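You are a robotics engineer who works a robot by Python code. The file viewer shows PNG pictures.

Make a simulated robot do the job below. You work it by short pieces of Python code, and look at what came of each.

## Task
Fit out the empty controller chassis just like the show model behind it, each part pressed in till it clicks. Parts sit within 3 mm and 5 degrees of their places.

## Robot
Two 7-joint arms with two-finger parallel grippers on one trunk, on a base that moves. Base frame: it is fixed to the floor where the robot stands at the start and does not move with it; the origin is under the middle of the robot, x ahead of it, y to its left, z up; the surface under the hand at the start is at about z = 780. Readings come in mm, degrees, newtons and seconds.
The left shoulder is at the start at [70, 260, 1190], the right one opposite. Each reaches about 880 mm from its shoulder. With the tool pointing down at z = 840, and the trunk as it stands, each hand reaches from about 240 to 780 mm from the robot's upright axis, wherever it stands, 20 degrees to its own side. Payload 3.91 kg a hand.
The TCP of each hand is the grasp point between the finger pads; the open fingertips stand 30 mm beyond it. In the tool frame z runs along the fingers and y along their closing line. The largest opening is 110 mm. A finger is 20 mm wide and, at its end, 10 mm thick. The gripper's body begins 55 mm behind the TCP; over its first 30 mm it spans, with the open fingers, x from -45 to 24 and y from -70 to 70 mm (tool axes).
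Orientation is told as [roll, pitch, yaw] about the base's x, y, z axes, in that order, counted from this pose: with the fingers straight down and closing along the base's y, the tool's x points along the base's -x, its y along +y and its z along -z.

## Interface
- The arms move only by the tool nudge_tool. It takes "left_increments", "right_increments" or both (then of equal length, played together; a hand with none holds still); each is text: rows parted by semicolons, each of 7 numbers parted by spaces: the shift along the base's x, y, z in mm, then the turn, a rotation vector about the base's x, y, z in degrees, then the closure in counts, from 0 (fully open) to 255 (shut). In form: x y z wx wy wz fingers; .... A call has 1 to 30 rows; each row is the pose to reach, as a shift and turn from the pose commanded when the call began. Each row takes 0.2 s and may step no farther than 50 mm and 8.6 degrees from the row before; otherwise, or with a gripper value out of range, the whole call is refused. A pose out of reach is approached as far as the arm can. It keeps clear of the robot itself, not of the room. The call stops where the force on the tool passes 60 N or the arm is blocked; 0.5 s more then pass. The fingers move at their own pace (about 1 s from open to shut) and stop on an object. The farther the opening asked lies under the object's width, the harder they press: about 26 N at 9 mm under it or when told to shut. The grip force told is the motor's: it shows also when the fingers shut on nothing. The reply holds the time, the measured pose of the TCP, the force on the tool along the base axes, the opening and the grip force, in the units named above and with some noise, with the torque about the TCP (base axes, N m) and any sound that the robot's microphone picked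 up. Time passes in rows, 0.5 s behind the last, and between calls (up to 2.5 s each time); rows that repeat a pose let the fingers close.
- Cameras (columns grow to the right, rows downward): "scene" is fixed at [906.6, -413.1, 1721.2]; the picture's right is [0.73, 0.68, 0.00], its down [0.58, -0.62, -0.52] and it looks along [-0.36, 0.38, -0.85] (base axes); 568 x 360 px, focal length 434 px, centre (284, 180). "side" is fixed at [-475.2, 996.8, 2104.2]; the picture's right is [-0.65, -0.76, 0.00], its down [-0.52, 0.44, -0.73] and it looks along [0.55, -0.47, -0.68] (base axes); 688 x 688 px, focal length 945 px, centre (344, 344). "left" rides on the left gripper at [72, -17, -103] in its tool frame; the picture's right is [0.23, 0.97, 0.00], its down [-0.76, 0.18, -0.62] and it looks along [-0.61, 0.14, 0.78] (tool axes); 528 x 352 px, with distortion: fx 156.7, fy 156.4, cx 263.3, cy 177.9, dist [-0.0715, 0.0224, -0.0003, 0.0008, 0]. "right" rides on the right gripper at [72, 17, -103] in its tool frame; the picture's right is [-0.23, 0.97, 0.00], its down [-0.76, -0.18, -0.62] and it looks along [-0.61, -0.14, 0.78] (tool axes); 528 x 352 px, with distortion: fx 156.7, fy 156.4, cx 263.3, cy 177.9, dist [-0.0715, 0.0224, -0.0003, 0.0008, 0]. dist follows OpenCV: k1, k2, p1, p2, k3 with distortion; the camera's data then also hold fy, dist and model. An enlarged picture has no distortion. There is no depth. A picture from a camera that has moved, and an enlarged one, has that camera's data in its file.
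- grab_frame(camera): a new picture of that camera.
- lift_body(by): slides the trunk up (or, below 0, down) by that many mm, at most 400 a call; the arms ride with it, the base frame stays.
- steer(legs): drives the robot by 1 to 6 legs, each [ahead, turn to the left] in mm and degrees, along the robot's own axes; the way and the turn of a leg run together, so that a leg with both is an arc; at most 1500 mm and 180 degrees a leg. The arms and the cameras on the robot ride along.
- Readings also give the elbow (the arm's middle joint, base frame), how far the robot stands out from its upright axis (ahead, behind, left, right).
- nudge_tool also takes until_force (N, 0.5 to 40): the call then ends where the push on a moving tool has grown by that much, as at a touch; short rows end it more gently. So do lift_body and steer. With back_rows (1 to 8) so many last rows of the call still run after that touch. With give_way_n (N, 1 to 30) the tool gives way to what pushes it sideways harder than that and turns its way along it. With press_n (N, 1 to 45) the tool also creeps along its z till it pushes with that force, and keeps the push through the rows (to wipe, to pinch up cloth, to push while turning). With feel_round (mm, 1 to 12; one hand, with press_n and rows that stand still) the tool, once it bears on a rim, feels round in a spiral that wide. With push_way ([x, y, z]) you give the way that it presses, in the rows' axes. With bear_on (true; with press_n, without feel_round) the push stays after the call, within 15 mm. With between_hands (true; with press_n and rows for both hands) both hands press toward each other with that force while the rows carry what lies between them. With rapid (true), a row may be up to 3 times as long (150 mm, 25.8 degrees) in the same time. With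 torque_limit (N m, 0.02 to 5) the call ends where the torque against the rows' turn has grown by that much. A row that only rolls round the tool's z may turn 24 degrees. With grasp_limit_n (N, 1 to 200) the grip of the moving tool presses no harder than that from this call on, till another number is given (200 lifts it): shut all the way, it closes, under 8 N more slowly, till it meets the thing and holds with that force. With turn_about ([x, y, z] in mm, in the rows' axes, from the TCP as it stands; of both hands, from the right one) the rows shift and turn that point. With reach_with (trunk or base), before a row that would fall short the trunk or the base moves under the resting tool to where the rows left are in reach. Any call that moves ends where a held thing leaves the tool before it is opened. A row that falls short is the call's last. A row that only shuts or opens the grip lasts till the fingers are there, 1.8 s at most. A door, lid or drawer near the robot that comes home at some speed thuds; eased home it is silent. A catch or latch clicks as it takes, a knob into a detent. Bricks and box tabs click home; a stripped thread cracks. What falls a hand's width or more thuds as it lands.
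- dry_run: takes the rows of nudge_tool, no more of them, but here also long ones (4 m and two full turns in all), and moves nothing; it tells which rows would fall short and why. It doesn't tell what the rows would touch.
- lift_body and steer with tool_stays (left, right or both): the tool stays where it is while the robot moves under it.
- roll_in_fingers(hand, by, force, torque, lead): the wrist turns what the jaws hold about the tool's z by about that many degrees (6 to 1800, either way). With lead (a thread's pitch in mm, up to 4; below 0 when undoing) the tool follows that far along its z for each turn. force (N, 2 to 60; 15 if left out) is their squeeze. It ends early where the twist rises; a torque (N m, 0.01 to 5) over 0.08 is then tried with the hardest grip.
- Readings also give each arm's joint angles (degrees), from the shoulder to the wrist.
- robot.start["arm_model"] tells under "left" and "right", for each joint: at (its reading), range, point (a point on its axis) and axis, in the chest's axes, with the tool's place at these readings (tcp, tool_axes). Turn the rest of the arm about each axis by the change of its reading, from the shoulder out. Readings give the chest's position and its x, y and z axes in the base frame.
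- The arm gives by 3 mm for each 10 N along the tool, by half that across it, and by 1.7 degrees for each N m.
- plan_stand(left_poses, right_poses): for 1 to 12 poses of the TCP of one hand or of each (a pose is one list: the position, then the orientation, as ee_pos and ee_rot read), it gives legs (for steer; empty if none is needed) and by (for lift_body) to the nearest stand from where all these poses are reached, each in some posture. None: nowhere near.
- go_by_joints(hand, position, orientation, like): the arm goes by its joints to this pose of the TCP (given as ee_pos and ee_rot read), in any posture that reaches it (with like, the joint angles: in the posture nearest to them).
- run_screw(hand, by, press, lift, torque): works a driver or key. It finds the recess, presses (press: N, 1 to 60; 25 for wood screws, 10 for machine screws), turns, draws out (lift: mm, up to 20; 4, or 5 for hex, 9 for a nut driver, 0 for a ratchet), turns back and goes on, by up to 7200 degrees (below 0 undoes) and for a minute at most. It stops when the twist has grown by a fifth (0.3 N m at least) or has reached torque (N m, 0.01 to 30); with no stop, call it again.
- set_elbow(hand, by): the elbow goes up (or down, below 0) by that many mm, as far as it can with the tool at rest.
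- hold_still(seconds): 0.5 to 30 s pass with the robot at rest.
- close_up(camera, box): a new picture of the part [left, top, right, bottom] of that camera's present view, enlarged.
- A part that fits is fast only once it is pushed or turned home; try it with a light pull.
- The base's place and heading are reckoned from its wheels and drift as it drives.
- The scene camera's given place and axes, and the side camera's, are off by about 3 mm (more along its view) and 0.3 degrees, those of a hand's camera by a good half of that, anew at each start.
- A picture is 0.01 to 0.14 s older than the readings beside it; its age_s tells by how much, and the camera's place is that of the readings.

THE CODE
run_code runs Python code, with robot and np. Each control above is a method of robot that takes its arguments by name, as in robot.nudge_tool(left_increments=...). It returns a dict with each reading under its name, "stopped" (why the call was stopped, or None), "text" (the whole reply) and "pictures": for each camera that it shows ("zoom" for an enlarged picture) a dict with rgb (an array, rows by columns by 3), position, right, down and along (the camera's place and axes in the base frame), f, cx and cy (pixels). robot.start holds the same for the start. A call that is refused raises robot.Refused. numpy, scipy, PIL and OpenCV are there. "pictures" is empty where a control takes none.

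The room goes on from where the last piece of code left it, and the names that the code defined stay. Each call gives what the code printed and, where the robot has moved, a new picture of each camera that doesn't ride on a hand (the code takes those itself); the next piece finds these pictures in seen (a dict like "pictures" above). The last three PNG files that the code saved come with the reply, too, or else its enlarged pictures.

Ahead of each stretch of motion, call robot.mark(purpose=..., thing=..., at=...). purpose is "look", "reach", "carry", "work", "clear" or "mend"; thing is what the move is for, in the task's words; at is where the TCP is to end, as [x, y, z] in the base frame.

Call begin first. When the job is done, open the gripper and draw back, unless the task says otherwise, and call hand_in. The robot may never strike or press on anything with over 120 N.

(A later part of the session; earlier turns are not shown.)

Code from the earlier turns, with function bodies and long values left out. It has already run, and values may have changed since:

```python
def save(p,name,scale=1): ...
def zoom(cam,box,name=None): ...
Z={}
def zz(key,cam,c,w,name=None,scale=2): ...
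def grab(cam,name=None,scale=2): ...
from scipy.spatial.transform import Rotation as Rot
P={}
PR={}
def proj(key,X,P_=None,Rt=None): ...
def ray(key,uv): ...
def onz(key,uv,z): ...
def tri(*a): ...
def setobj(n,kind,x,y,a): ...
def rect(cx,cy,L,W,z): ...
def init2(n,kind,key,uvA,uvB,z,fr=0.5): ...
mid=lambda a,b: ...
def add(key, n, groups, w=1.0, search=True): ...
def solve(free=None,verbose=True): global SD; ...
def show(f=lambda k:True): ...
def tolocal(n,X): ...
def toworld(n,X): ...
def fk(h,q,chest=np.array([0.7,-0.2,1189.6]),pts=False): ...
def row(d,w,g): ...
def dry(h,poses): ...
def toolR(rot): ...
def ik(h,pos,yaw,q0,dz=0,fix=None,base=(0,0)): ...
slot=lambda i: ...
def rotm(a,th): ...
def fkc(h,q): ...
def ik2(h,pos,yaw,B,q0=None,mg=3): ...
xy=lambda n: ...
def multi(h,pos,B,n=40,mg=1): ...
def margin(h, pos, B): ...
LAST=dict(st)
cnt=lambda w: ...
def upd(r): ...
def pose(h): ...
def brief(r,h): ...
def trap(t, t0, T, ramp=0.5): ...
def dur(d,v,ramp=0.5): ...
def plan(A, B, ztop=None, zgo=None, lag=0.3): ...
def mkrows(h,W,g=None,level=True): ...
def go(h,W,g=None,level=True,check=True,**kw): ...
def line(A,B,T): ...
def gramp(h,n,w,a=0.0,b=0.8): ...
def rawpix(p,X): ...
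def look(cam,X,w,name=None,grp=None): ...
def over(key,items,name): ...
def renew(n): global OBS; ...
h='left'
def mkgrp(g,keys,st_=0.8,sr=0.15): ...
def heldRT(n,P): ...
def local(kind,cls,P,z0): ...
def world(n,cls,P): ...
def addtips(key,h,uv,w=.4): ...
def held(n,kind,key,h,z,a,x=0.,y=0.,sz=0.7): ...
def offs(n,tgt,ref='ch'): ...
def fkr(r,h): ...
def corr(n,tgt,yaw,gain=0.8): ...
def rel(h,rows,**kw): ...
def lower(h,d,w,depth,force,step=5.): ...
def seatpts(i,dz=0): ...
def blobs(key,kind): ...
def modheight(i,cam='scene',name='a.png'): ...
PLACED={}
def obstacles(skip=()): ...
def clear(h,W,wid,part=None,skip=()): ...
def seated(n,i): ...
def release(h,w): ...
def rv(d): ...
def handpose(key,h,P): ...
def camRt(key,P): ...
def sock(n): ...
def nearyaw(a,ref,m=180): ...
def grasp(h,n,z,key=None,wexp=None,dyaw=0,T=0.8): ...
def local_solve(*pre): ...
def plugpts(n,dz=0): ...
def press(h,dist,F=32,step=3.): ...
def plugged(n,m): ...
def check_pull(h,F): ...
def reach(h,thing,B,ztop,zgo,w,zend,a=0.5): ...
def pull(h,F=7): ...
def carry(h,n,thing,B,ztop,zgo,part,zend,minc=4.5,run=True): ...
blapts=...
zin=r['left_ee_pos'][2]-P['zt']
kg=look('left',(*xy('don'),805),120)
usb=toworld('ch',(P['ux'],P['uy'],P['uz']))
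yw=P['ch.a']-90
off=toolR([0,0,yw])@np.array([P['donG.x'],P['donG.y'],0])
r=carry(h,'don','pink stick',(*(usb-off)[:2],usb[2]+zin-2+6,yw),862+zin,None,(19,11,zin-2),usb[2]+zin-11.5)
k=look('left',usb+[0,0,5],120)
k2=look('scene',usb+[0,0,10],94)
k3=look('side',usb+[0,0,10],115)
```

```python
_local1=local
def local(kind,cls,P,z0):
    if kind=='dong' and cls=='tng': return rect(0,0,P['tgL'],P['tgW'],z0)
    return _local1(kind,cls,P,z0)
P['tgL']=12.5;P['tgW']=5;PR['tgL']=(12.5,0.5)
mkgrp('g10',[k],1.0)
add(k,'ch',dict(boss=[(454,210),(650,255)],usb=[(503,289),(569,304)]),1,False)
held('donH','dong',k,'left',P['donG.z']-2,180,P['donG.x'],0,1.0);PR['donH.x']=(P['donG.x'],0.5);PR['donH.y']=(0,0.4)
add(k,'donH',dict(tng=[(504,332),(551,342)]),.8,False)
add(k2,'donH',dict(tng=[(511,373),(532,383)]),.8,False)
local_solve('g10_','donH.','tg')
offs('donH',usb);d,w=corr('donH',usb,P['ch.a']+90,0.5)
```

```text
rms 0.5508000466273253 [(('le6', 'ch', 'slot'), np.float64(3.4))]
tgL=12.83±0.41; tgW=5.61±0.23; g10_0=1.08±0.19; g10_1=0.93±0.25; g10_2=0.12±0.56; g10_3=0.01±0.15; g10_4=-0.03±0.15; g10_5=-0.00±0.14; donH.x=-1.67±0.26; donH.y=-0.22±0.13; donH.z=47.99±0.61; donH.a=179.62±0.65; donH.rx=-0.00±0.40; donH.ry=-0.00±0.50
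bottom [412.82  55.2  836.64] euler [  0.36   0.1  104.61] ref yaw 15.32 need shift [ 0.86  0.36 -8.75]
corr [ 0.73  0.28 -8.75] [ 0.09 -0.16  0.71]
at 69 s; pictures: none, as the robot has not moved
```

```python
z0=pose(h)[2];robot.mark(purpose='work',thing='pink stick',at=[*usb[:2],z0+d[2]-9])
d[:2]*=0.85;w[2]=0.4
r=lower(h,d,w,3.5,8,3)
dep=z0+d[2]-pose(h)[2];print('depth',dep)
k2=look('scene',usb+[0,0,10],94,'b.png')
k=look('left',usb+[0,0,5],120,'a.png')
```

```text
time_s: 70.2 | ee_pos: [413.1, 56.6, 872.9] | ee_rot: [0.1, 0.5, -74.5] | ft_force: [0.0, 3.0, 3.5] | moment: [0.12, 0.06, 0.01] | width: 10.8 | finger_force: 26.5 | joint angles: [96.9, 5.8, -110.7, 113.5, -69.4, -1.4, 121.6] | elbow: [446.1, 271.6, 1225.9] | left joints allow a turn about the tool's z of: [300.0, -50.0] | robot x, y, heading: [-3.6, -0.3, -0.1] | chest position: [0.4, -0.4, 1189.8]
depth 2.8514952795285353
pic sc41 b.png
pic le42 a.png
at 70 s; pictures: scene, side, b.png, a.png
```

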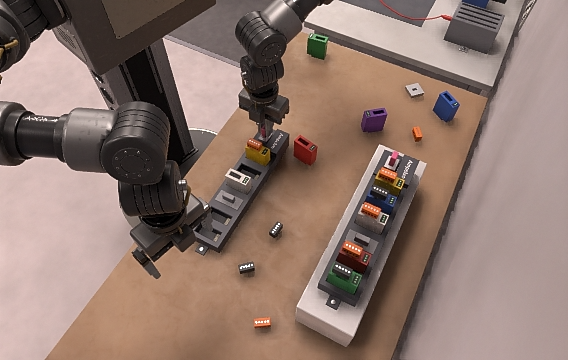

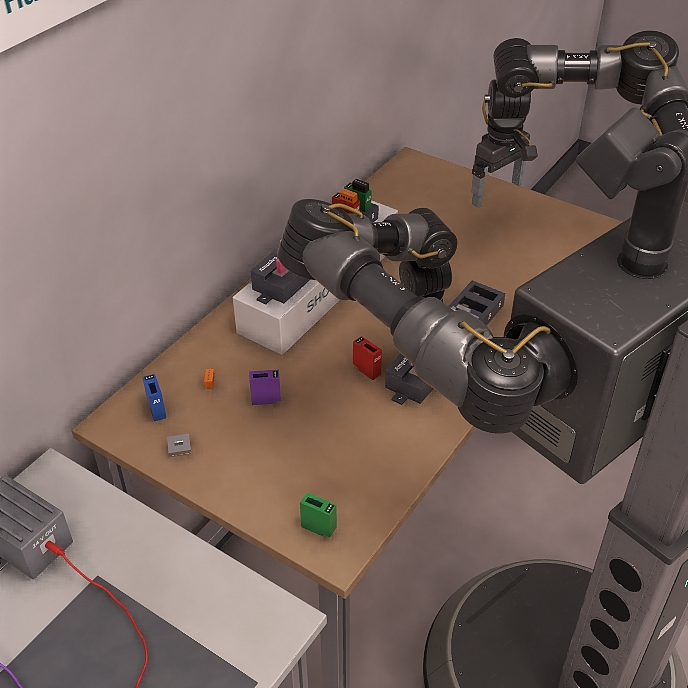

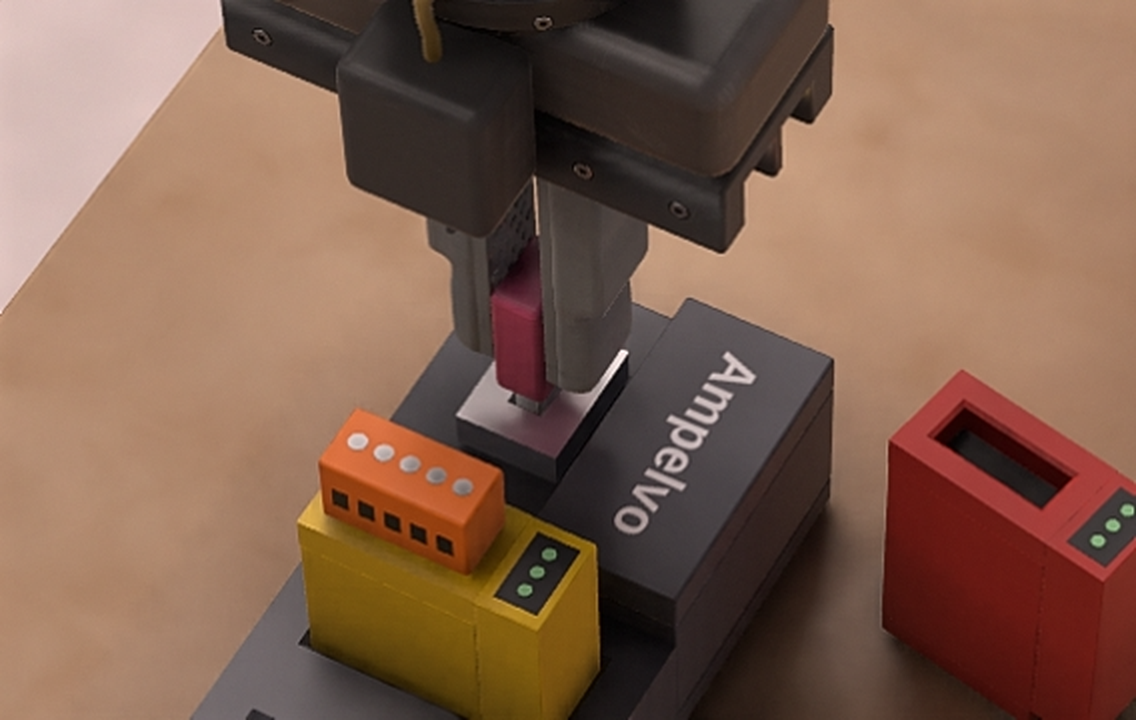

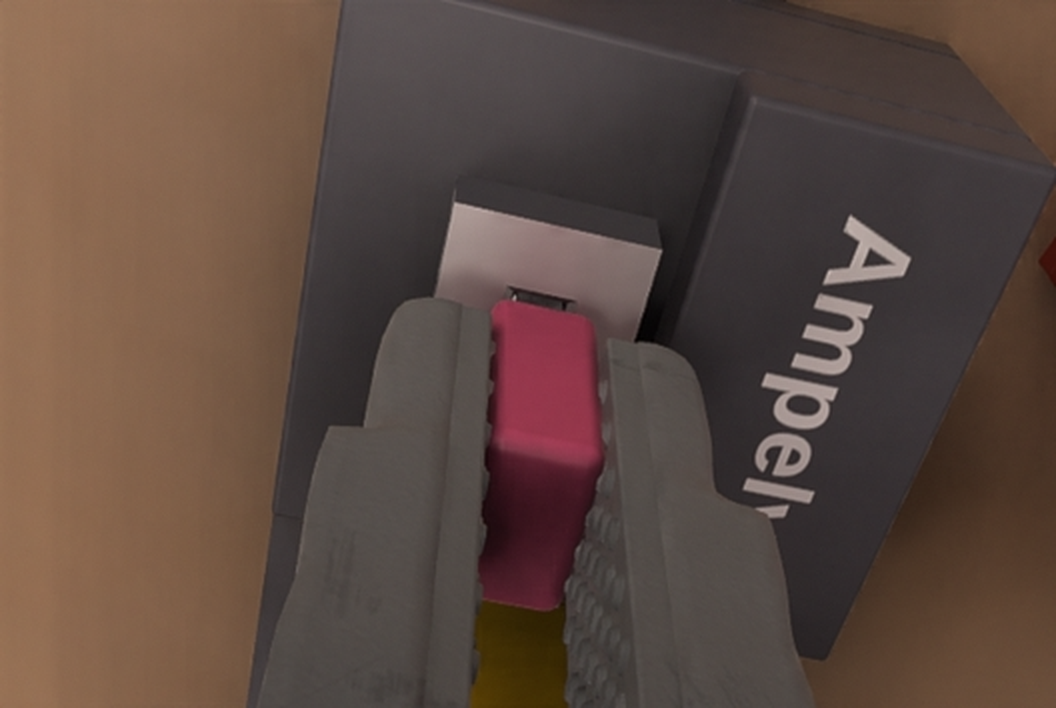

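```python
r=press(h,12,26);print('depth',z0+d[2]-pose(h)[2])
k2=look('scene',usb+[0,0,10],94,'b.png')
```

```text
time_s: 71.4 | ee_pos: [413.1, 56.9, 865.8] | ee_rot: [0.3, 0.2, -74.6] | ft_force: [-0.1, 3.2, 16.3] | moment: [0.03, 0.0, -0.01] | width: 10.8 | finger_force: 25.9 | joint angles: [95.9, 5.9, -111.2, 113.2, -69.1, -2.6, 121.1] | elbow: [449.5, 271.2, 1216.9] | left joints allow a turn about the tool's z of: [300.0, -50.0] | robot x, y, heading: [-3.6, -0.3, -0.1] | chest position: [-1.3, -1.4, 1190.2] | heard: snap
depth 9.951495279528558
pic sc43 b.png
at 71 s; pictures: scene, side, b.png
```

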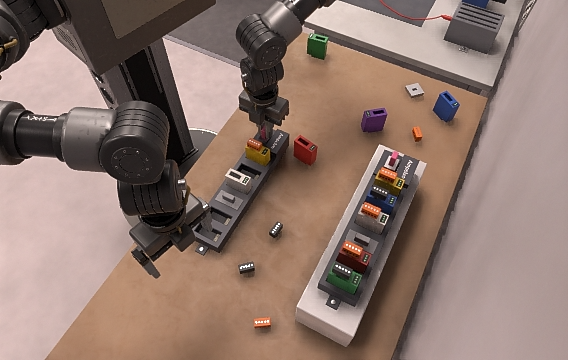

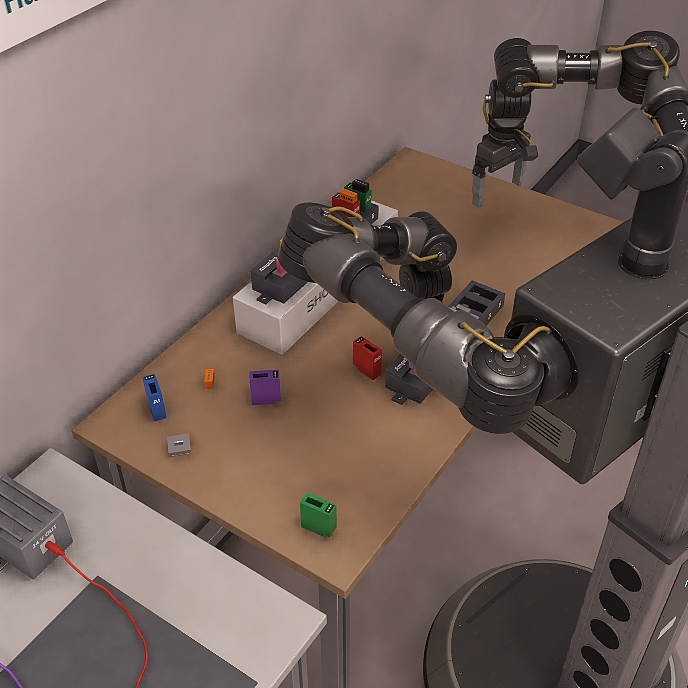

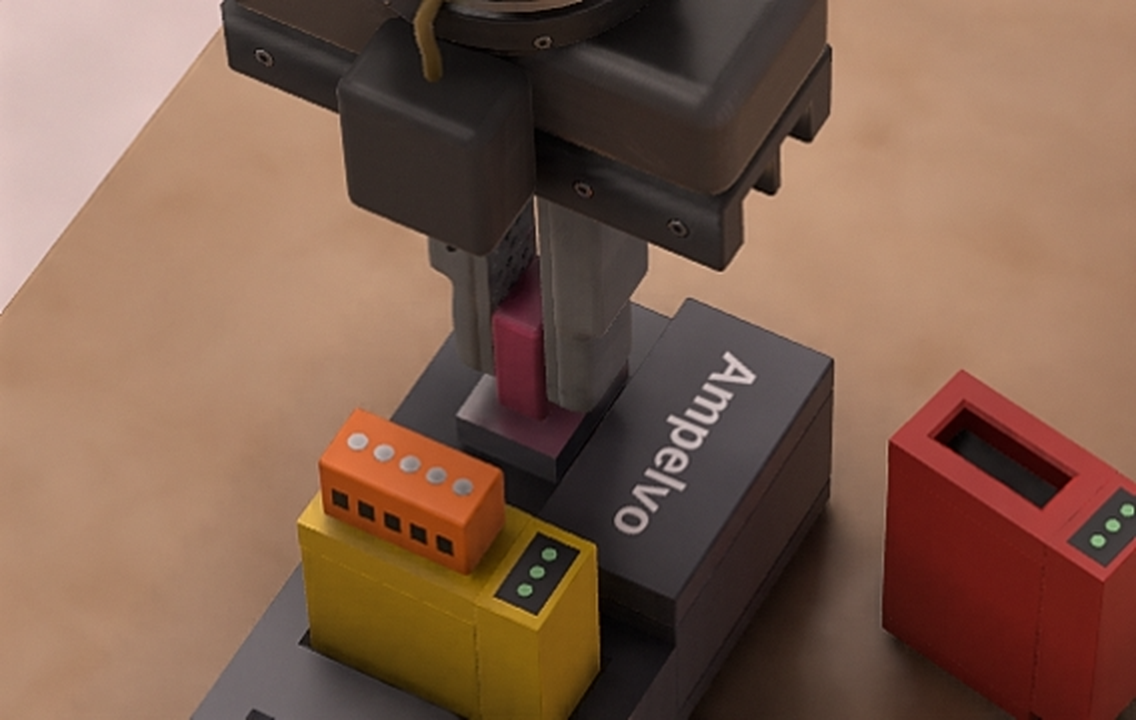

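```python
def check_pull(h,F):
    z=pose(h)[2];f=LAST[h+'_ft_force'];up=0.37*(f[2]+F)+0.8
    r=rel(h,[[0,0,up*u,0,0,0,255] for u in(0.35,0.65,0.87,1)])
    if 'heard' not in r and r[h+'_ft_force'][2]>-0.65*F:
        up=0.37*(r[h+'_ft_force'][2]+F);r=rel(h,[[0,0,up*u,0,0,0,255] for u in(0.55,1)])
    print('rose by',pose(h)[2]-z)
    assert r[h+'_ft_force'][2]<-1.5 and pose(h)[2]-z<1.0 and 'heard' not in r
check_pull(h,3)
```

```text
time_s: 72.4 | ee_pos: [413.3, 56.9, 865.9] | ee_rot: [0.1, 0.3, -74.6] | ft_force: [-0.3, -0.6, -4.3] | moment: [0.03, 0.02, -0.02] | width: 10.8 | finger_force: 25.9 | joint angles: [96.0, 6.0, -111.0, 113.3, -69.2, -2.3, 121.2] | elbow: [445.8, 273.5, 1217.5] | left joints allow a turn about the tool's z of: [300.0, -50.0] | robot x, y, heading: [-3.6, -0.3, -0.1] | chest position: [0.3, 0.1, 1190.3]
rose by 0.10000000000002274
at 72 s; pictures: scene, side
```

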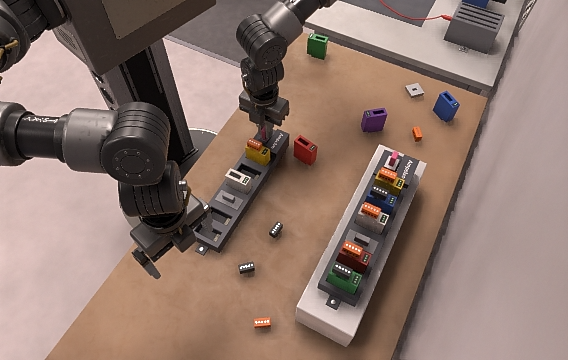

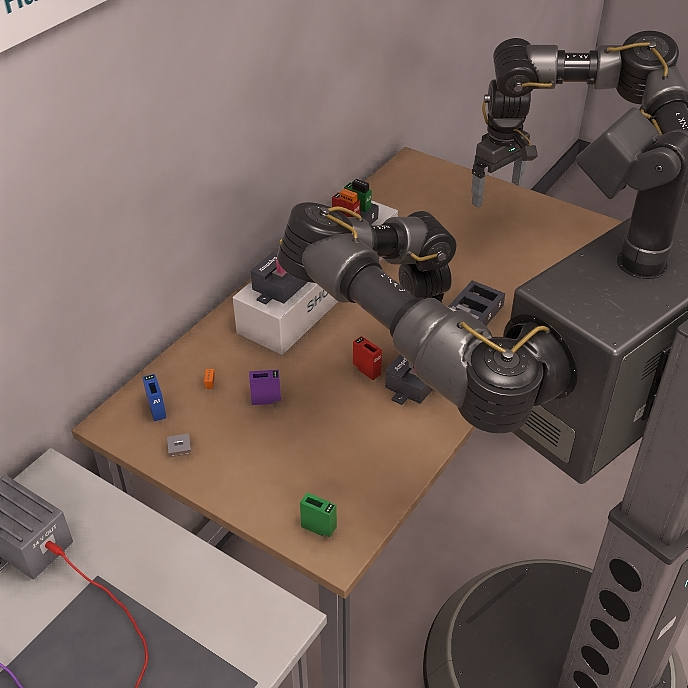

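```python
renew('don');setobj('don','dong',*usb[:2],P['ch.a']+90);P['don.z']=usb[2]-P['hz'];PLACED['don']='usb'
robot.mark(purpose='clear',thing='pink stick',at=[*usb[:2],936])
r=release(h,22);assert 'heard' not in r
r=upd(robot.lift_body(by=70));brief(r,h)
B=(*xy('gre'),890,P['gre.a']+90)
W=line(pose(h),B,2.3);u=np.linspace(0,1,len(W)+1)[1:];s_=(W[:,1]-pose(h)[1])/(B[1]-pose(h)[1]);W[:,0]+=22*np.sin(np.pi*s_)
g=gramp(h,len(W),76,0.2,0.85)
assert clear(h,W,110*(1-g/255))>5
robot.mark(purpose='reach',thing='green module',at=[*xy('gre'),852])
r=go(h,W,g)
k=look('left',(*xy('gre'),840),150);over(k,[('gre','top'),('gre','leds')],'a.png')
k2=look('scene',usb+[0,0,10],94);over(k2,[('don','top')],'b.png')
```

```text
time_s: 73.5 | ee_pos: [413.5, 56.8, 865.9] | ee_rot: [0.1, 0.3, -74.6] | ft_force: [-0.9, 0.3, -0.4] | mean force: [-0.66, 0.16, 0.02] | moment: [0.04, -0.03, -0.02] | width: 21.7 | finger_force: 0.0 | joint angles: [95.9, 6.0, -111.0, 113.2, -69.2, -2.4, 121.1] | elbow: [445.8, 273.5, 1217.5] | left joints allow a turn about the tool's z of: [300.0, -50.0] | robot x, y, heading: [-3.6, -0.3, -0.1] | chest position: [0.1, 0.0, 1190.5]
time_s: 75.0 | ee_pos: [413.3, 56.1, 936.4] | ee_rot: [0.1, 0.4, -74.6] | ft_force: [-0.5, 0.7, -0.2] | moment: [0.0, 0.0, 0.0] | width: 21.7 | finger_force: 0.1 | joint angles: [96.3, 5.9, -111.0, 113.5, -69.1, -2.2, 121.4] | elbow: [448.4, 269.3, 1288.1] | robot x, y, heading: [-3.6, -0.3, -0.1] | chest position: [0.6, -0.4, 1257.1]
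rows 12 clearances {'gre': (16.4, 12.0)}
time_s: 77.9 | ee_pos: [282.6, 411.0, 890.1] | ee_rot: [0.0, -0.1, -68.0] | ft_force: [0.1, 1.1, -0.9] | moment: [0.0, 0.03, 0.01] | width: 75.1 | finger_force: 0.1 | joint angles: [92.2, 73.2, -123.9, 137.6, -66.7, -22.3, 81.5] | elbow: [204.5, 612.0, 1246.6] | left joints allow a turn about the tool's z of: [250.0, -90.0] | robot x, y, heading: [-3.6, -0.3, -0.1] | chest position: [-0.0, 1.9, 1259.6]
pic le44 None
le44 ('gre', 'top') [(333, 411), (353, 261), (684, 483), (736, 348)]
le44 ('gre', 'leds') [(394, 319), (389, 351), (384, 382)]
pic sc45 None
sc45 ('don', 'top') [(540, 251), (583, 269), (495, 314), (538, 333)]
at 78 s; pictures: scene, side, a.png, b.png
```

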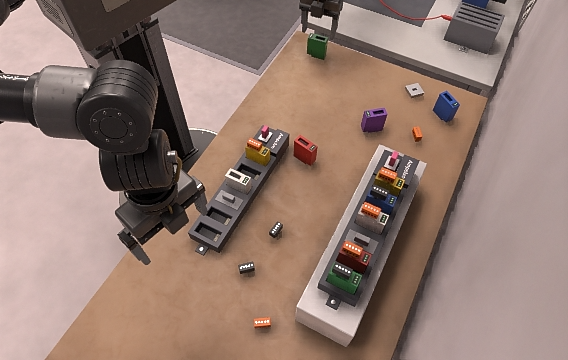

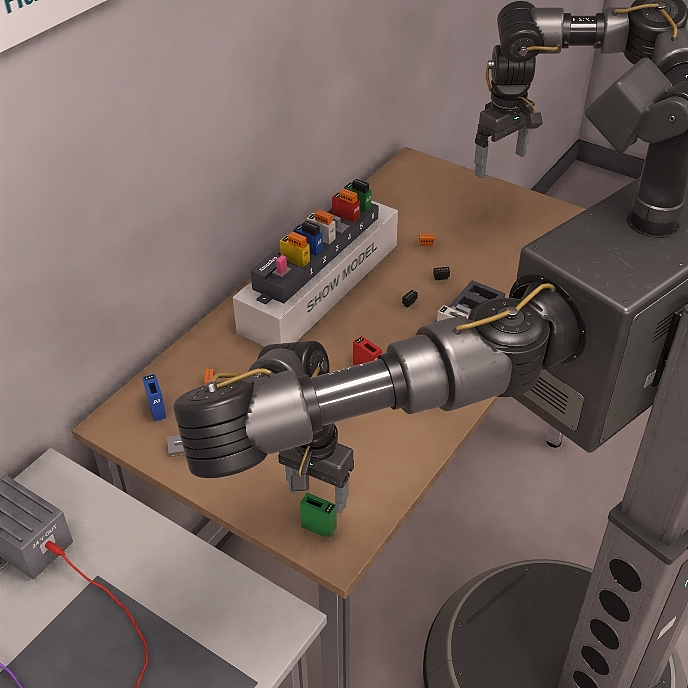

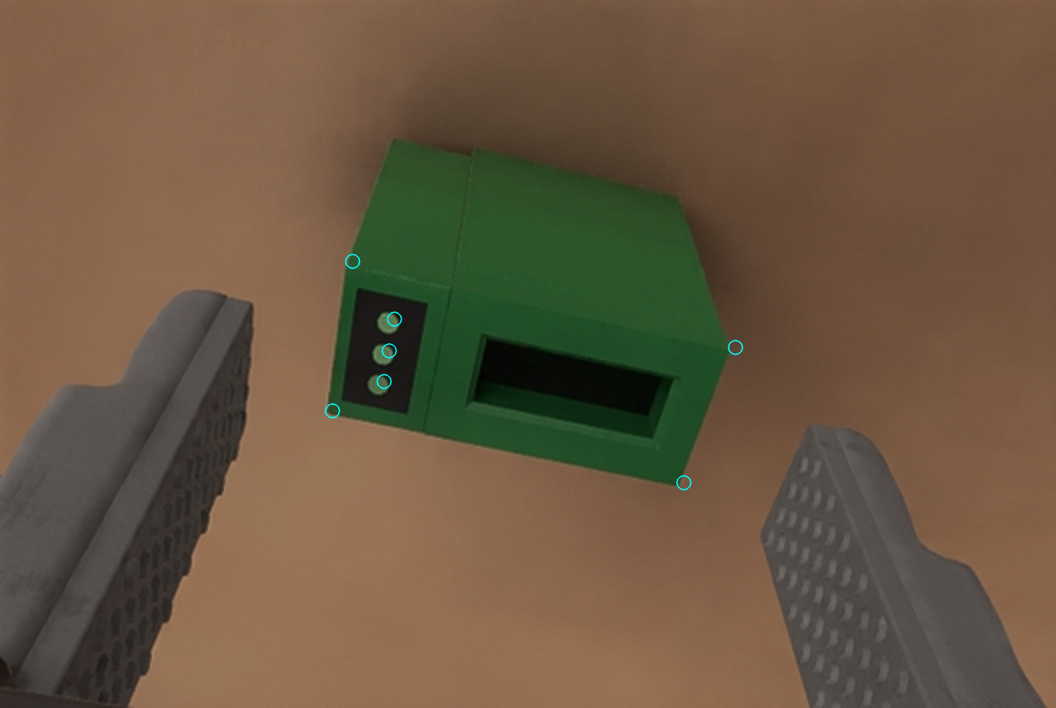

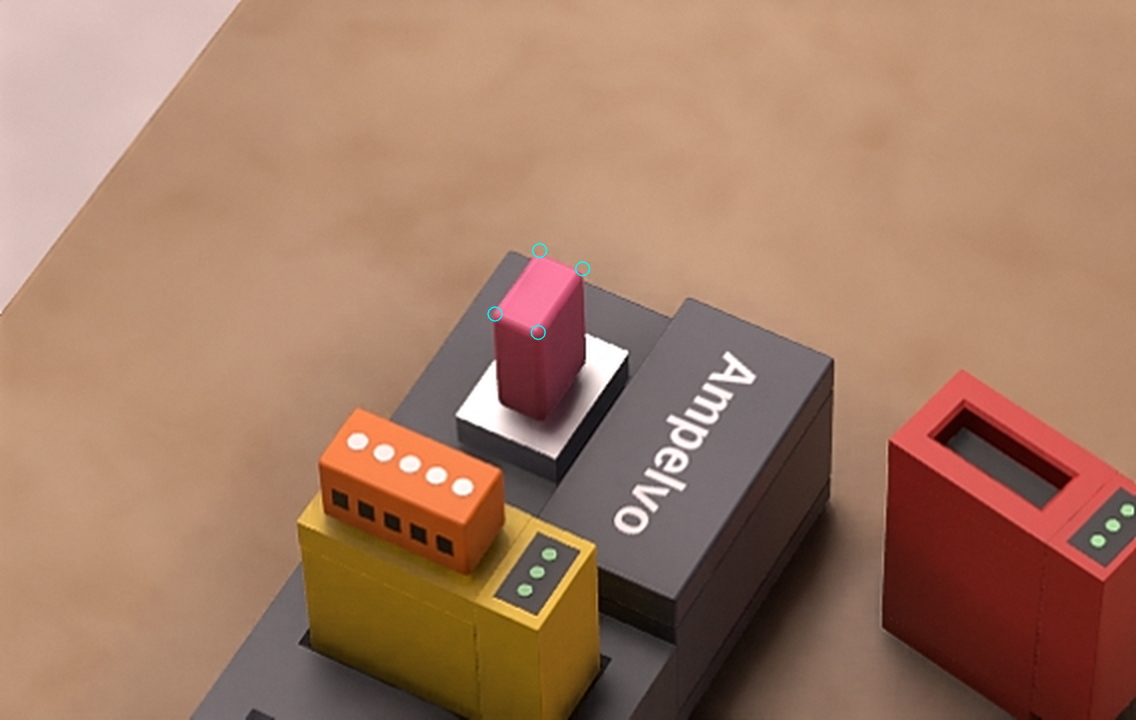

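```python
mkgrp('g11',[k],1.0)
add(k,'gre',dict(leds=[(388,322),(383,353.5),(378,384)],top=[(346,264),(729,350),(679,486),(327,413)]),.8,False)
local_solve('g11_','gre.')
r=grasp(h,'gre',852,k,55.8,90);zin=r['left_ee_pos'][2]-P['zt']
def arc(s_,th):
    R_=s_/np.radians(th);return R_*np.sin(np.radians(th)),R_*(1-np.cos(np.radians(th)))
LP=[('blu',xy('blu'),(853,)),('O2',xy('O2'),(821,)),('red',xy('red'),(950,)),('s6',slot(6)[:2],(855,)),('s2',slot(2)[:2],(960,)),('mid',(490,50),(960,))]
RP=[('O3',xy('O3'),(819,)),('B1',xy('B1'),(821,)),('s2',slot(2)[:2],(930,)),('s6',slot(6)[:2],(930,))]
for s_,th in((121,-13),(132,-13),(140,-14)):
    B=(*arc(s_,th),th,70)
    print(s_,th,[f'{hh[0]}:{n}:{margin(hh,(*p,z),B)}' for hh,L in(('left',LP),('right',RP)) for n,p,zs in L for z in zs])
```

```text
rms 0.548549102696528 [(('le6', 'ch', 'slot'), np.float64(3.4))]
gre.x=282.48±0.09; gre.y=411.99±0.09; gre.a=-158.07±0.15; g11_0=0.57±0.18; g11_1=0.72±0.25; g11_2=-0.30±0.44; g11_3=0.01±0.15; g11_4=0.01±0.15; g11_5=0.00±0.13
time_s: 80.1 | ee_pos: [281.0, 413.3, 852.6] | ee_rot: [-0.1, 0.0, -68.0] | ft_force: [0.3, -0.5, 0.9] | moment: [0.04, 0.01, -0.01] | width: 55.6 | finger_force: 25.9 | joint angles: [83.0, 72.1, -121.6, 132.5, -61.1, -26.4, 76.1] | elbow: [209.3, 612.3, 1226.2] | left joints allow a turn about the tool's z of: [240.0, -90.0] | robot x, y, heading: [-3.6, -0.3, -0.1] | chest position: [0.3, -0.1, 1259.4]
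121 -13 ['l:blu:40', 'l:O2:40', 'l:red:39', 'l:s6:27', 'l:s2:40', 'l:mid:38', 'r:O3:16', 'r:B1:40', 'r:s2:40', 'r:s6:40']
132 -13 ['l:blu:40', 'l:O2:40', 'l:red:30', 'l:s6:27', 'l:s2:40', 'l:mid:29', 'r:O3:26', 'r:B1:40', 'r:s2:40', 'r:s6:40']
140 -14 ['l:blu:40', 'l:O2:40', 'l:red:19', 'l:s6:34', 'l:s2:40', 'l:mid:18', 'r:O3:28', 'r:B1:40', 'r:s2:40', 'r:s6:40']
at 80 s; pictures: scene, side
```

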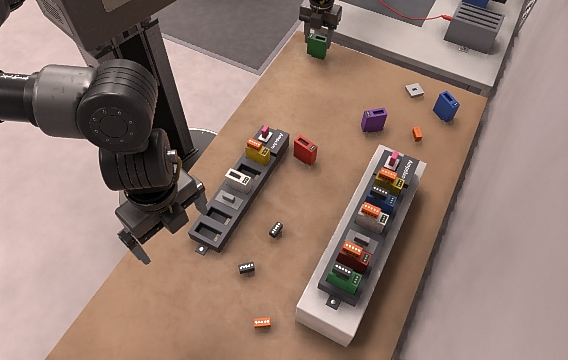

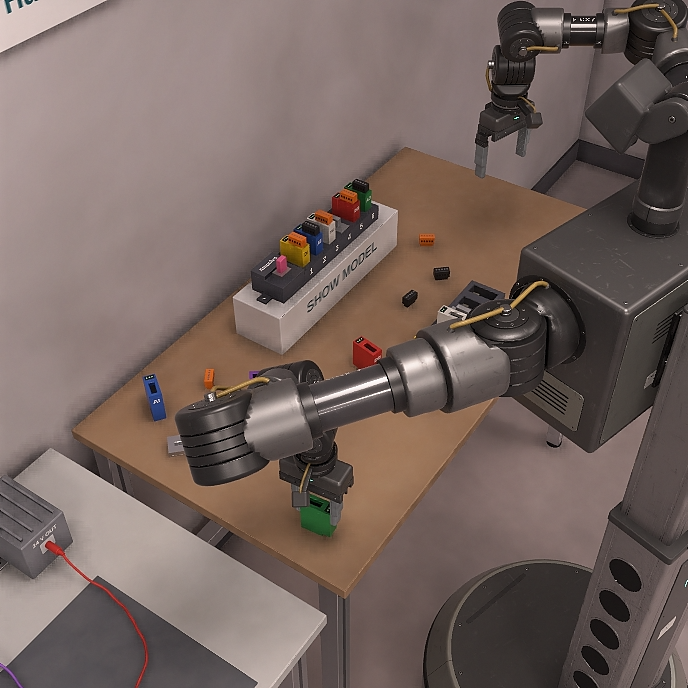

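```python
S_,TH=128,-13
c0=np.array([-3.6,-0.3]);c1=c0+arc(S_,TH);s=slot(6)
pre=c0+Rot.from_euler('z',-TH,degrees=True).as_matrix()[:2,:2]@(s[:2]-c1)
A=pose(h);B=np.array([*pre,886+zin,P['ch.a']-270-TH]);print(B)
T=5.2;t=np.arange(1,27)*0.2;u=trap(t,0.3,T-0.3)
W=A+(B-A)*u[:,None];W[:,0]+=55*np.sin(np.pi*u)*(1-0.5*u)
W[:,2]=A[2]+25*trap(t,0,0.7)+(B[2]-A[2]-25)*trap(t,0.5,2.4)
assert clear(h,W,56,(24+8,56+8,zin),('gre',))>8
robot.mark(purpose='carry',thing='green module',at=[*s[:2],s[2]+zin-25.5])
r=go(h,W);assert not r['stopped']
r=upd(robot.steer(legs=[[S_,TH]]));print(r['text'])
k=look('left',s+[0,0,15],150);over(k,[('ch','slot'),('whi','leds')],'a.png')
k2=look('scene',s+[0,0,60],110);over(k2,[('ch','slot')],'b.png')
print(blobs(k,0),blobs(k2,0))
```

```text
[ 411.65 -116.44  959.09 -241.68]
rows 26 clearances {'O1': (12.3, 21.75)}
time_s: 85.8 | ee_pos: [410.7, -116.2, 959.9] | ee_rot: [-0.1, 0.0, 118.0] | ft_force: [0.1, -0.8, -0.4] | moment: [0.0, 0.04, 0.01] | width: 55.6 | finger_force: 26.0 | joint angles: [101.3, -20.1, -111.7, 87.0, -65.0, 11.7, -44.3] | elbow: [412.8, 102.4, 1316.1] | left joints allow a turn about the tool's z of: [80.0, -220.0] | robot x, y, heading: [-3.6, -0.3, -0.1] | chest position: [0.6, -0.2, 1259.9]
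time_s: 87.5
left_ee_pos: [500.2, -225.0, 959.6]
left_ee_rot: [0.0, -0.3, 104.8]
left_ft_force: [0.0, -0.5, -0.4]
left_moment: [0.0, 0.04, 0.04]
left_width: 55.6
left_finger_force: 25.6
left_joint angles: [101.1, -20.1, -111.8, 86.7, -65.0, 12.1, -44.6]
left_elbow: [549.5, -6.8, 1313.7]
right_ee_pos: [613.6, -452.2, 1082.7]
right_ee_rot: [0.1, 0.2, -13.3]
right_ft_force: [-0.9, -0.1, 0.0]
right_moment: [0.01, 0.01, -0.01]
right_width: 110.1
right_finger_force: 0.0
right_joint angles: [110.5, 34.8, -109.4, 87.1, -83.6, 17.1, 140.4]
right_elbow: [394.8, -541.1, 1365.4]
trunk travel left (down, up): [-770.0, 170.0]
robot x, y, heading: [125.6, -11.3, -13.0]
stands out: [629.0, 284.0, 332.0, 534.0]
chest position: [127.4, -16.5, 1260.9]
chest axes: [[0.9732, -0.2301, -0.0014], [0.2301, 0.9732, 0.0013], [0.0011, -0.0016, 1.0]]
pic le46 None
le46 ('ch', 'slot') [(344, 699), (355, 618), (569, 659), (363, 557), (376, 458), (585, 601), (612, 508), (386, 382), (403, 258), (632, 437), (666, 321)]
le46 ('whi', 'leds') []
pic sc47 None
sc47 ('ch', 'slot') [(1035, 7), (977, 96), (935, 158), (874, 251), (716, 53), (653, 144), (831, 317), (767, 413), (609, 207), (543, 301), (722, 482), (655, 583), (497, 368), (428, 466)]
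[[364.82 645.09]
 [359.49 680.07]] [[547.44 230.78]]
at 88 s; pictures: scene, side, a.png, b.png
```

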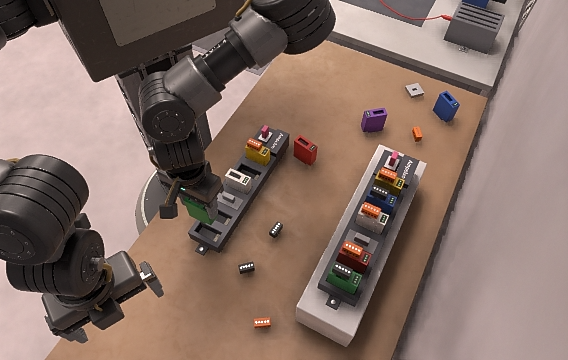

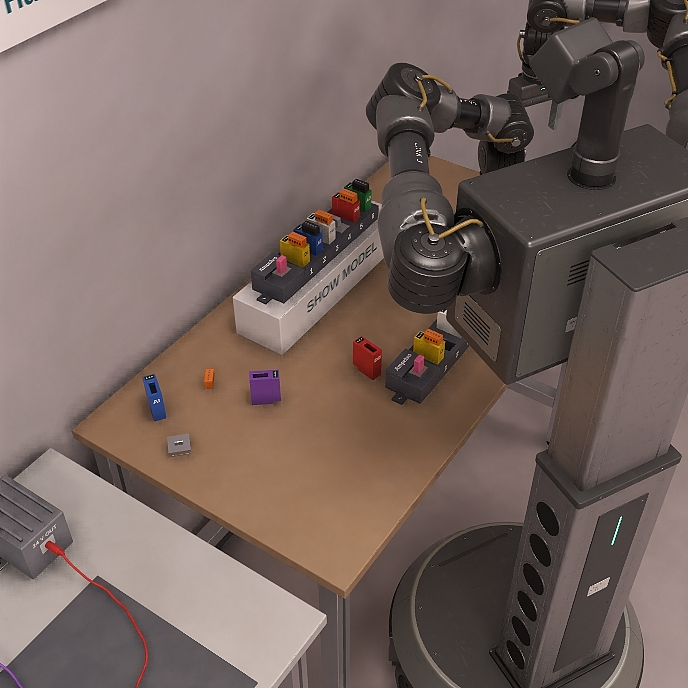

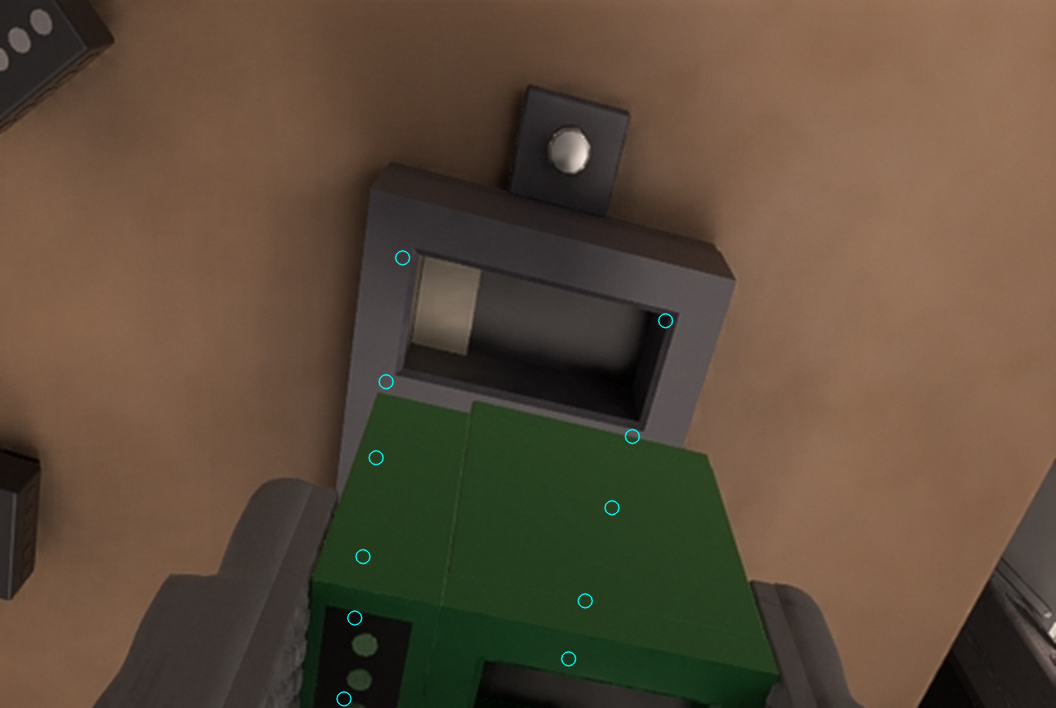

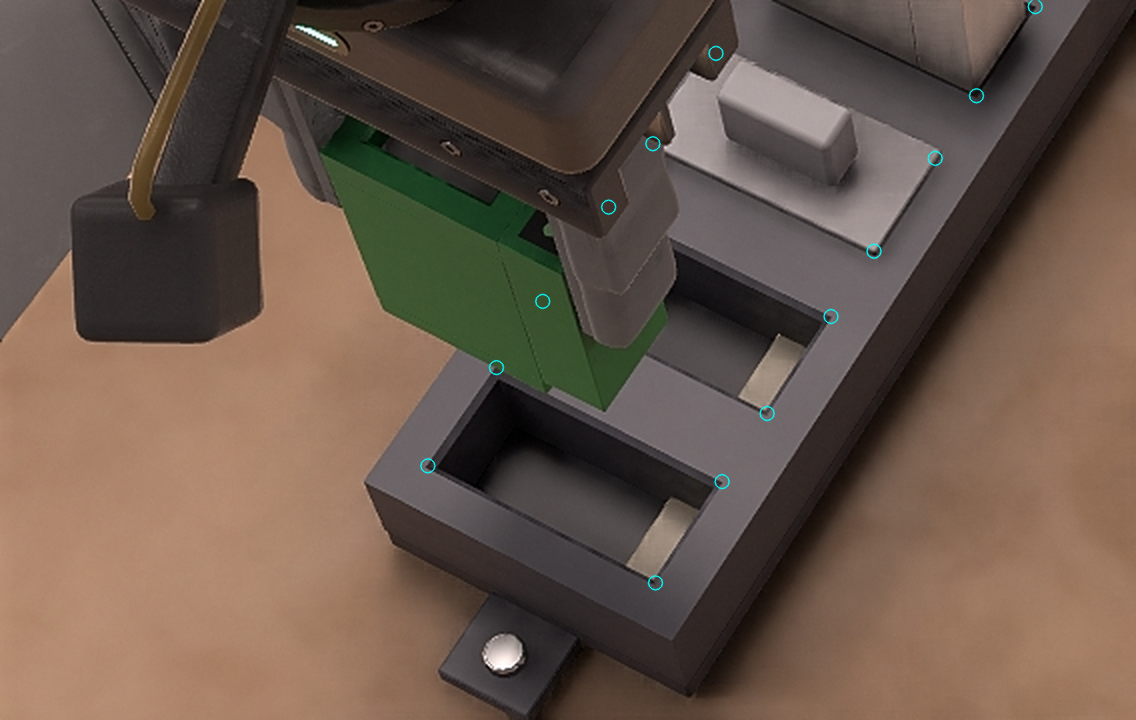

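```python
mkgrp('g12',[k],4.0,0.15);PR['g12_2']=(0,0.8);PR['g12_5']=(0,0.6)
add(k,'ch',dict(slot=[(415,249),(679,313),(644,430),(397,374)],top=[(370,190),(735,279)]),.8,False)
held('greH','mod',k,'left',zin,-90)
add(k,'greH',dict(leds=[(364.8,645.1),(359.5,680.1)],top=[(312,581),(778,677)],nb=[(378,392)],bot=[(707,455)]),.8,False)
add(k2,'greH',dict(top=[(321,152)],nb=[(605,411),(668,319)],bot=[(384,309)]),.8,False)
local_solve('g12_','greH.')
offs('greH',s);d,w=corr('greH',s,P['ch.a'],0.5)
assert np.linalg.norm(d[:2])<7 and abs(w).max()<1.5
n=6;u=trap(np.arange(1,n+1)*.2,0,1.2,0.4)
r=rel(h,[[*(d[:2]*x),(d[2]+6.5)*x,*(w*x),255] for x in u])
k=look('left',s+[0,0,15],170);over(k,[('ch','slot')],'a.png')
k2=look('scene',s+[0,0,20],94);over(k2,[('ch','slot')],'b.png')
print(blobs(k,0),blobs(k2,0))
```

```text
rms 0.5446897115031532 [(('le6', 'ch', 'slot'), np.float64(3.4))]
g12_0=1.65±0.35; g12_1=2.77±0.26; g12_2=-0.73±0.53; g12_3=0.06±0.10; g12_4=0.08±0.12; g12_5=0.05±0.18; greH.x=-1.47±0.19; greH.y=-0.23±0.16; greH.z=72.95±0.34; greH.a=-90.13±0.20; greH.rx=-0.23±0.15; greH.ry=-0.07±0.15
bottom [ 501.5  -220.3   885.93] euler [ 0.15 -0.01 14.72] ref yaw 15.32 need shift [  0.29  -1.03 -73.14]
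corr [  0.28  -0.94 -73.14] [-0.07 -0.01  0.6 ]
time_s: 89.1 | ee_pos: [499.7, -224.0, 892.0] | ee_rot: [0.1, -0.2, 105.2] | ft_force: [0.6, -0.1, -0.9] | moment: [-0.03, 0.02, 0.0] | width: 55.6 | finger_force: 26.2 | joint angles: [93.4, -22.0, -117.9, 81.4, -61.7, 7.5, -47.0] | elbow: [545.6, -21.4, 1265.4] | left joints allow a turn about the tool's z of: [120.0, -230.0] | robot x, y, heading: [125.5, -11.2, -13.0] | chest position: [126.2, -15.3, 1259.6]
pic le48 None
le48 ('ch', 'slot') [(331, 682), (340, 605), (573, 645), (348, 544), (360, 444), (592, 589), (623, 496), (370, 365), (386, 233), (647, 424), (688, 303)]
pic sc49 None
sc49 ('ch', 'slot') [(965, 28), (894, 137), (635, 11), (843, 214), (769, 327), (583, 86), (506, 196), (716, 407), (638, 525), (452, 273), (371, 388)]
[[390.27 492.2 ]
 [385.41 522.76]
 [381.11 552.14]] [[564.84 287.56]]
at 89 s; pictures: scene, side, a.png, b.png
```

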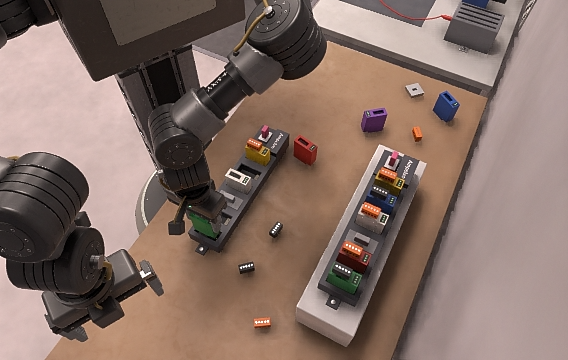

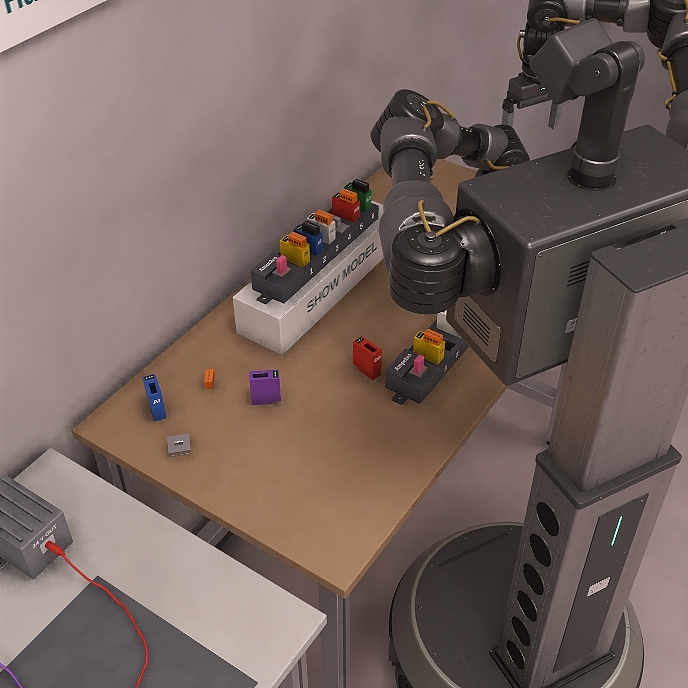

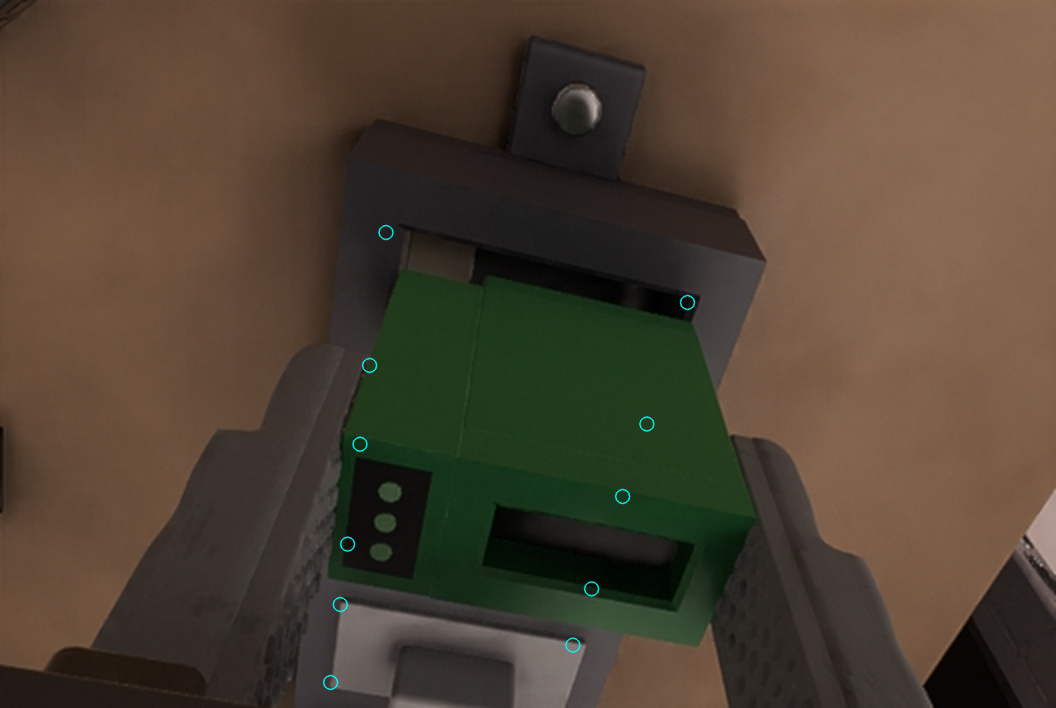

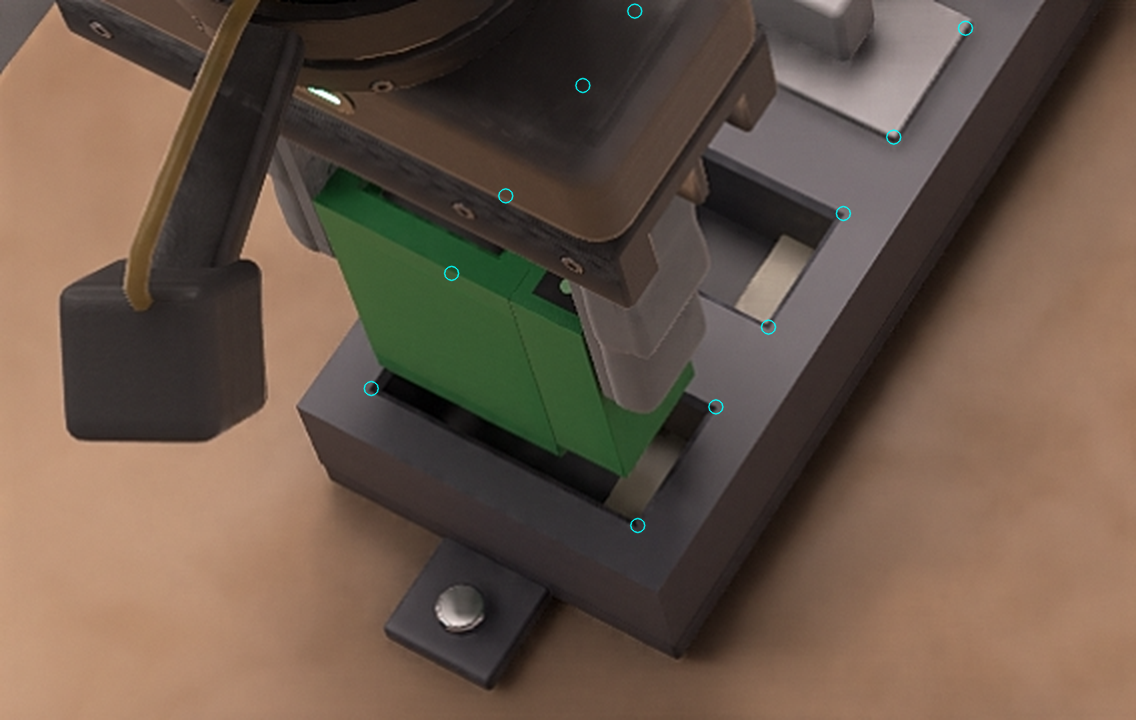

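```python
OFF=np.array([1.65,2.5,0,0,0,0.])
def mkgrp(g,keys,st_=1.2,sr=0.15):
    for i in range(6):
        P[f'{g}_{i}']=float(OFF[i]);PR[f'{g}_{i}']=(OFF[i],[st_,st_,0.8,sr,sr,0.3][i])
    for k in keys: Z[k]['grp']=g
mkgrp('g13',[k])
add(k,'ch',dict(slot=[(399,225),(701,295)],top=[(348,160),(766,261)]),.7,False)
held('greH2','mod',k,'left',P['greH.z'],-90,P['greH.x'],0,0.4)
add(k,'greH2',dict(leds=list(blobs(k,0)),top=[(343,432),(756,519),(697,647),(331,577)],nb=[(400,269)],bot=[(692,323)]),.8,False)
add(k2,'greH2',dict(top=[(315,200)],nb=[(624,477),(694,374)],bot=[(380,365)]),.8,False)
local_solve('g13_','greH2.')
offs('greH2',s);d,w=corr('greH2',s,P['ch.a'],0.5)
assert np.linalg.norm(d[:2])<3.5 and abs(w).max()<1.2
z0=pose(h)[2];robot.mark(purpose='work',thing='green module',at=[*s[:2],z0+d[2]-25.5])
d[:2]*=0.85
r=lower(h,d,w,14,10)
dep=z0+d[2]-pose(h)[2];print('depth',dep)
assert dep>11 and not r['stopped']
r=press(h,25.5-14+7.5,35,4);print('depth',z0+d[2]-pose(h)[2])
modheight(6)
```

```text
rms 0.5510669709079884 [(('le6', 'ch', 'slot'), np.float64(3.4))]
g13_0=1.41±0.25; g13_1=2.08±0.22; g13_2=0.34±0.47; g13_3=0.02±0.13; g13_4=-0.04±0.14; g13_5=0.06±0.18; greH2.x=-1.38±0.18; greH2.y=-0.21±0.17; greH2.z=72.91±0.25; greH2.a=-90.10±0.19; greH2.rx=-0.17±0.16; greH2.ry=-0.10±0.16
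bottom [ 500.81 -220.29  819.44] euler [ 0.04 -0.05 15.15] ref yaw 15.32 need shift [ 0.98 -1.04 -6.65]
corr [ 1.   -1.   -6.65] [-0.03  0.02  0.17]
time_s: 90.8 | ee_pos: [500.4, -225.5, 873.2] | ee_rot: [-0.1, -0.1, 105.7] | ft_force: [1.9, -0.8, 2.2] | moment: [-0.06, -0.12, -0.02] | width: 55.6 | finger_force: 25.7 | joint angles: [89.4, -21.8, -117.1, 78.8, -63.5, 4.5, -49.2] | elbow: [547.5, -17.9, 1238.8] | left joints allow a turn about the tool's z of: [120.0, -230.0] | robot x, y, heading: [125.5, -11.2, -13.0] | chest position: [125.8, -16.3, 1259.1]
depth 12.14620041522221
time_s: 92.2 | ee_pos: [500.5, -225.8, 860.4] | ee_rot: [-0.1, -0.1, 105.7] | ft_force: [2.6, -0.6, 19.4] | moment: [0.04, -0.02, -0.02] | width: 55.6 | finger_force: 25.9 | joint angles: [85.9, -21.5, -115.6, 76.0, -65.9, 2.0, -52.3] | elbow: [546.1, -15.8, 1224.7] | left joints allow a turn about the tool's z of: [120.0, -230.0] | robot x, y, heading: [125.4, -11.2, -13.0] | chest position: [125.1, -13.7, 1259.4] | heard: snap
depth 24.94620041522228
pic sc50 None
sc50  [(513, 375), (528, 353), (544, 331)]
[[509.55 376.18]]
at 92 s; pictures: scene, side, a.png
```

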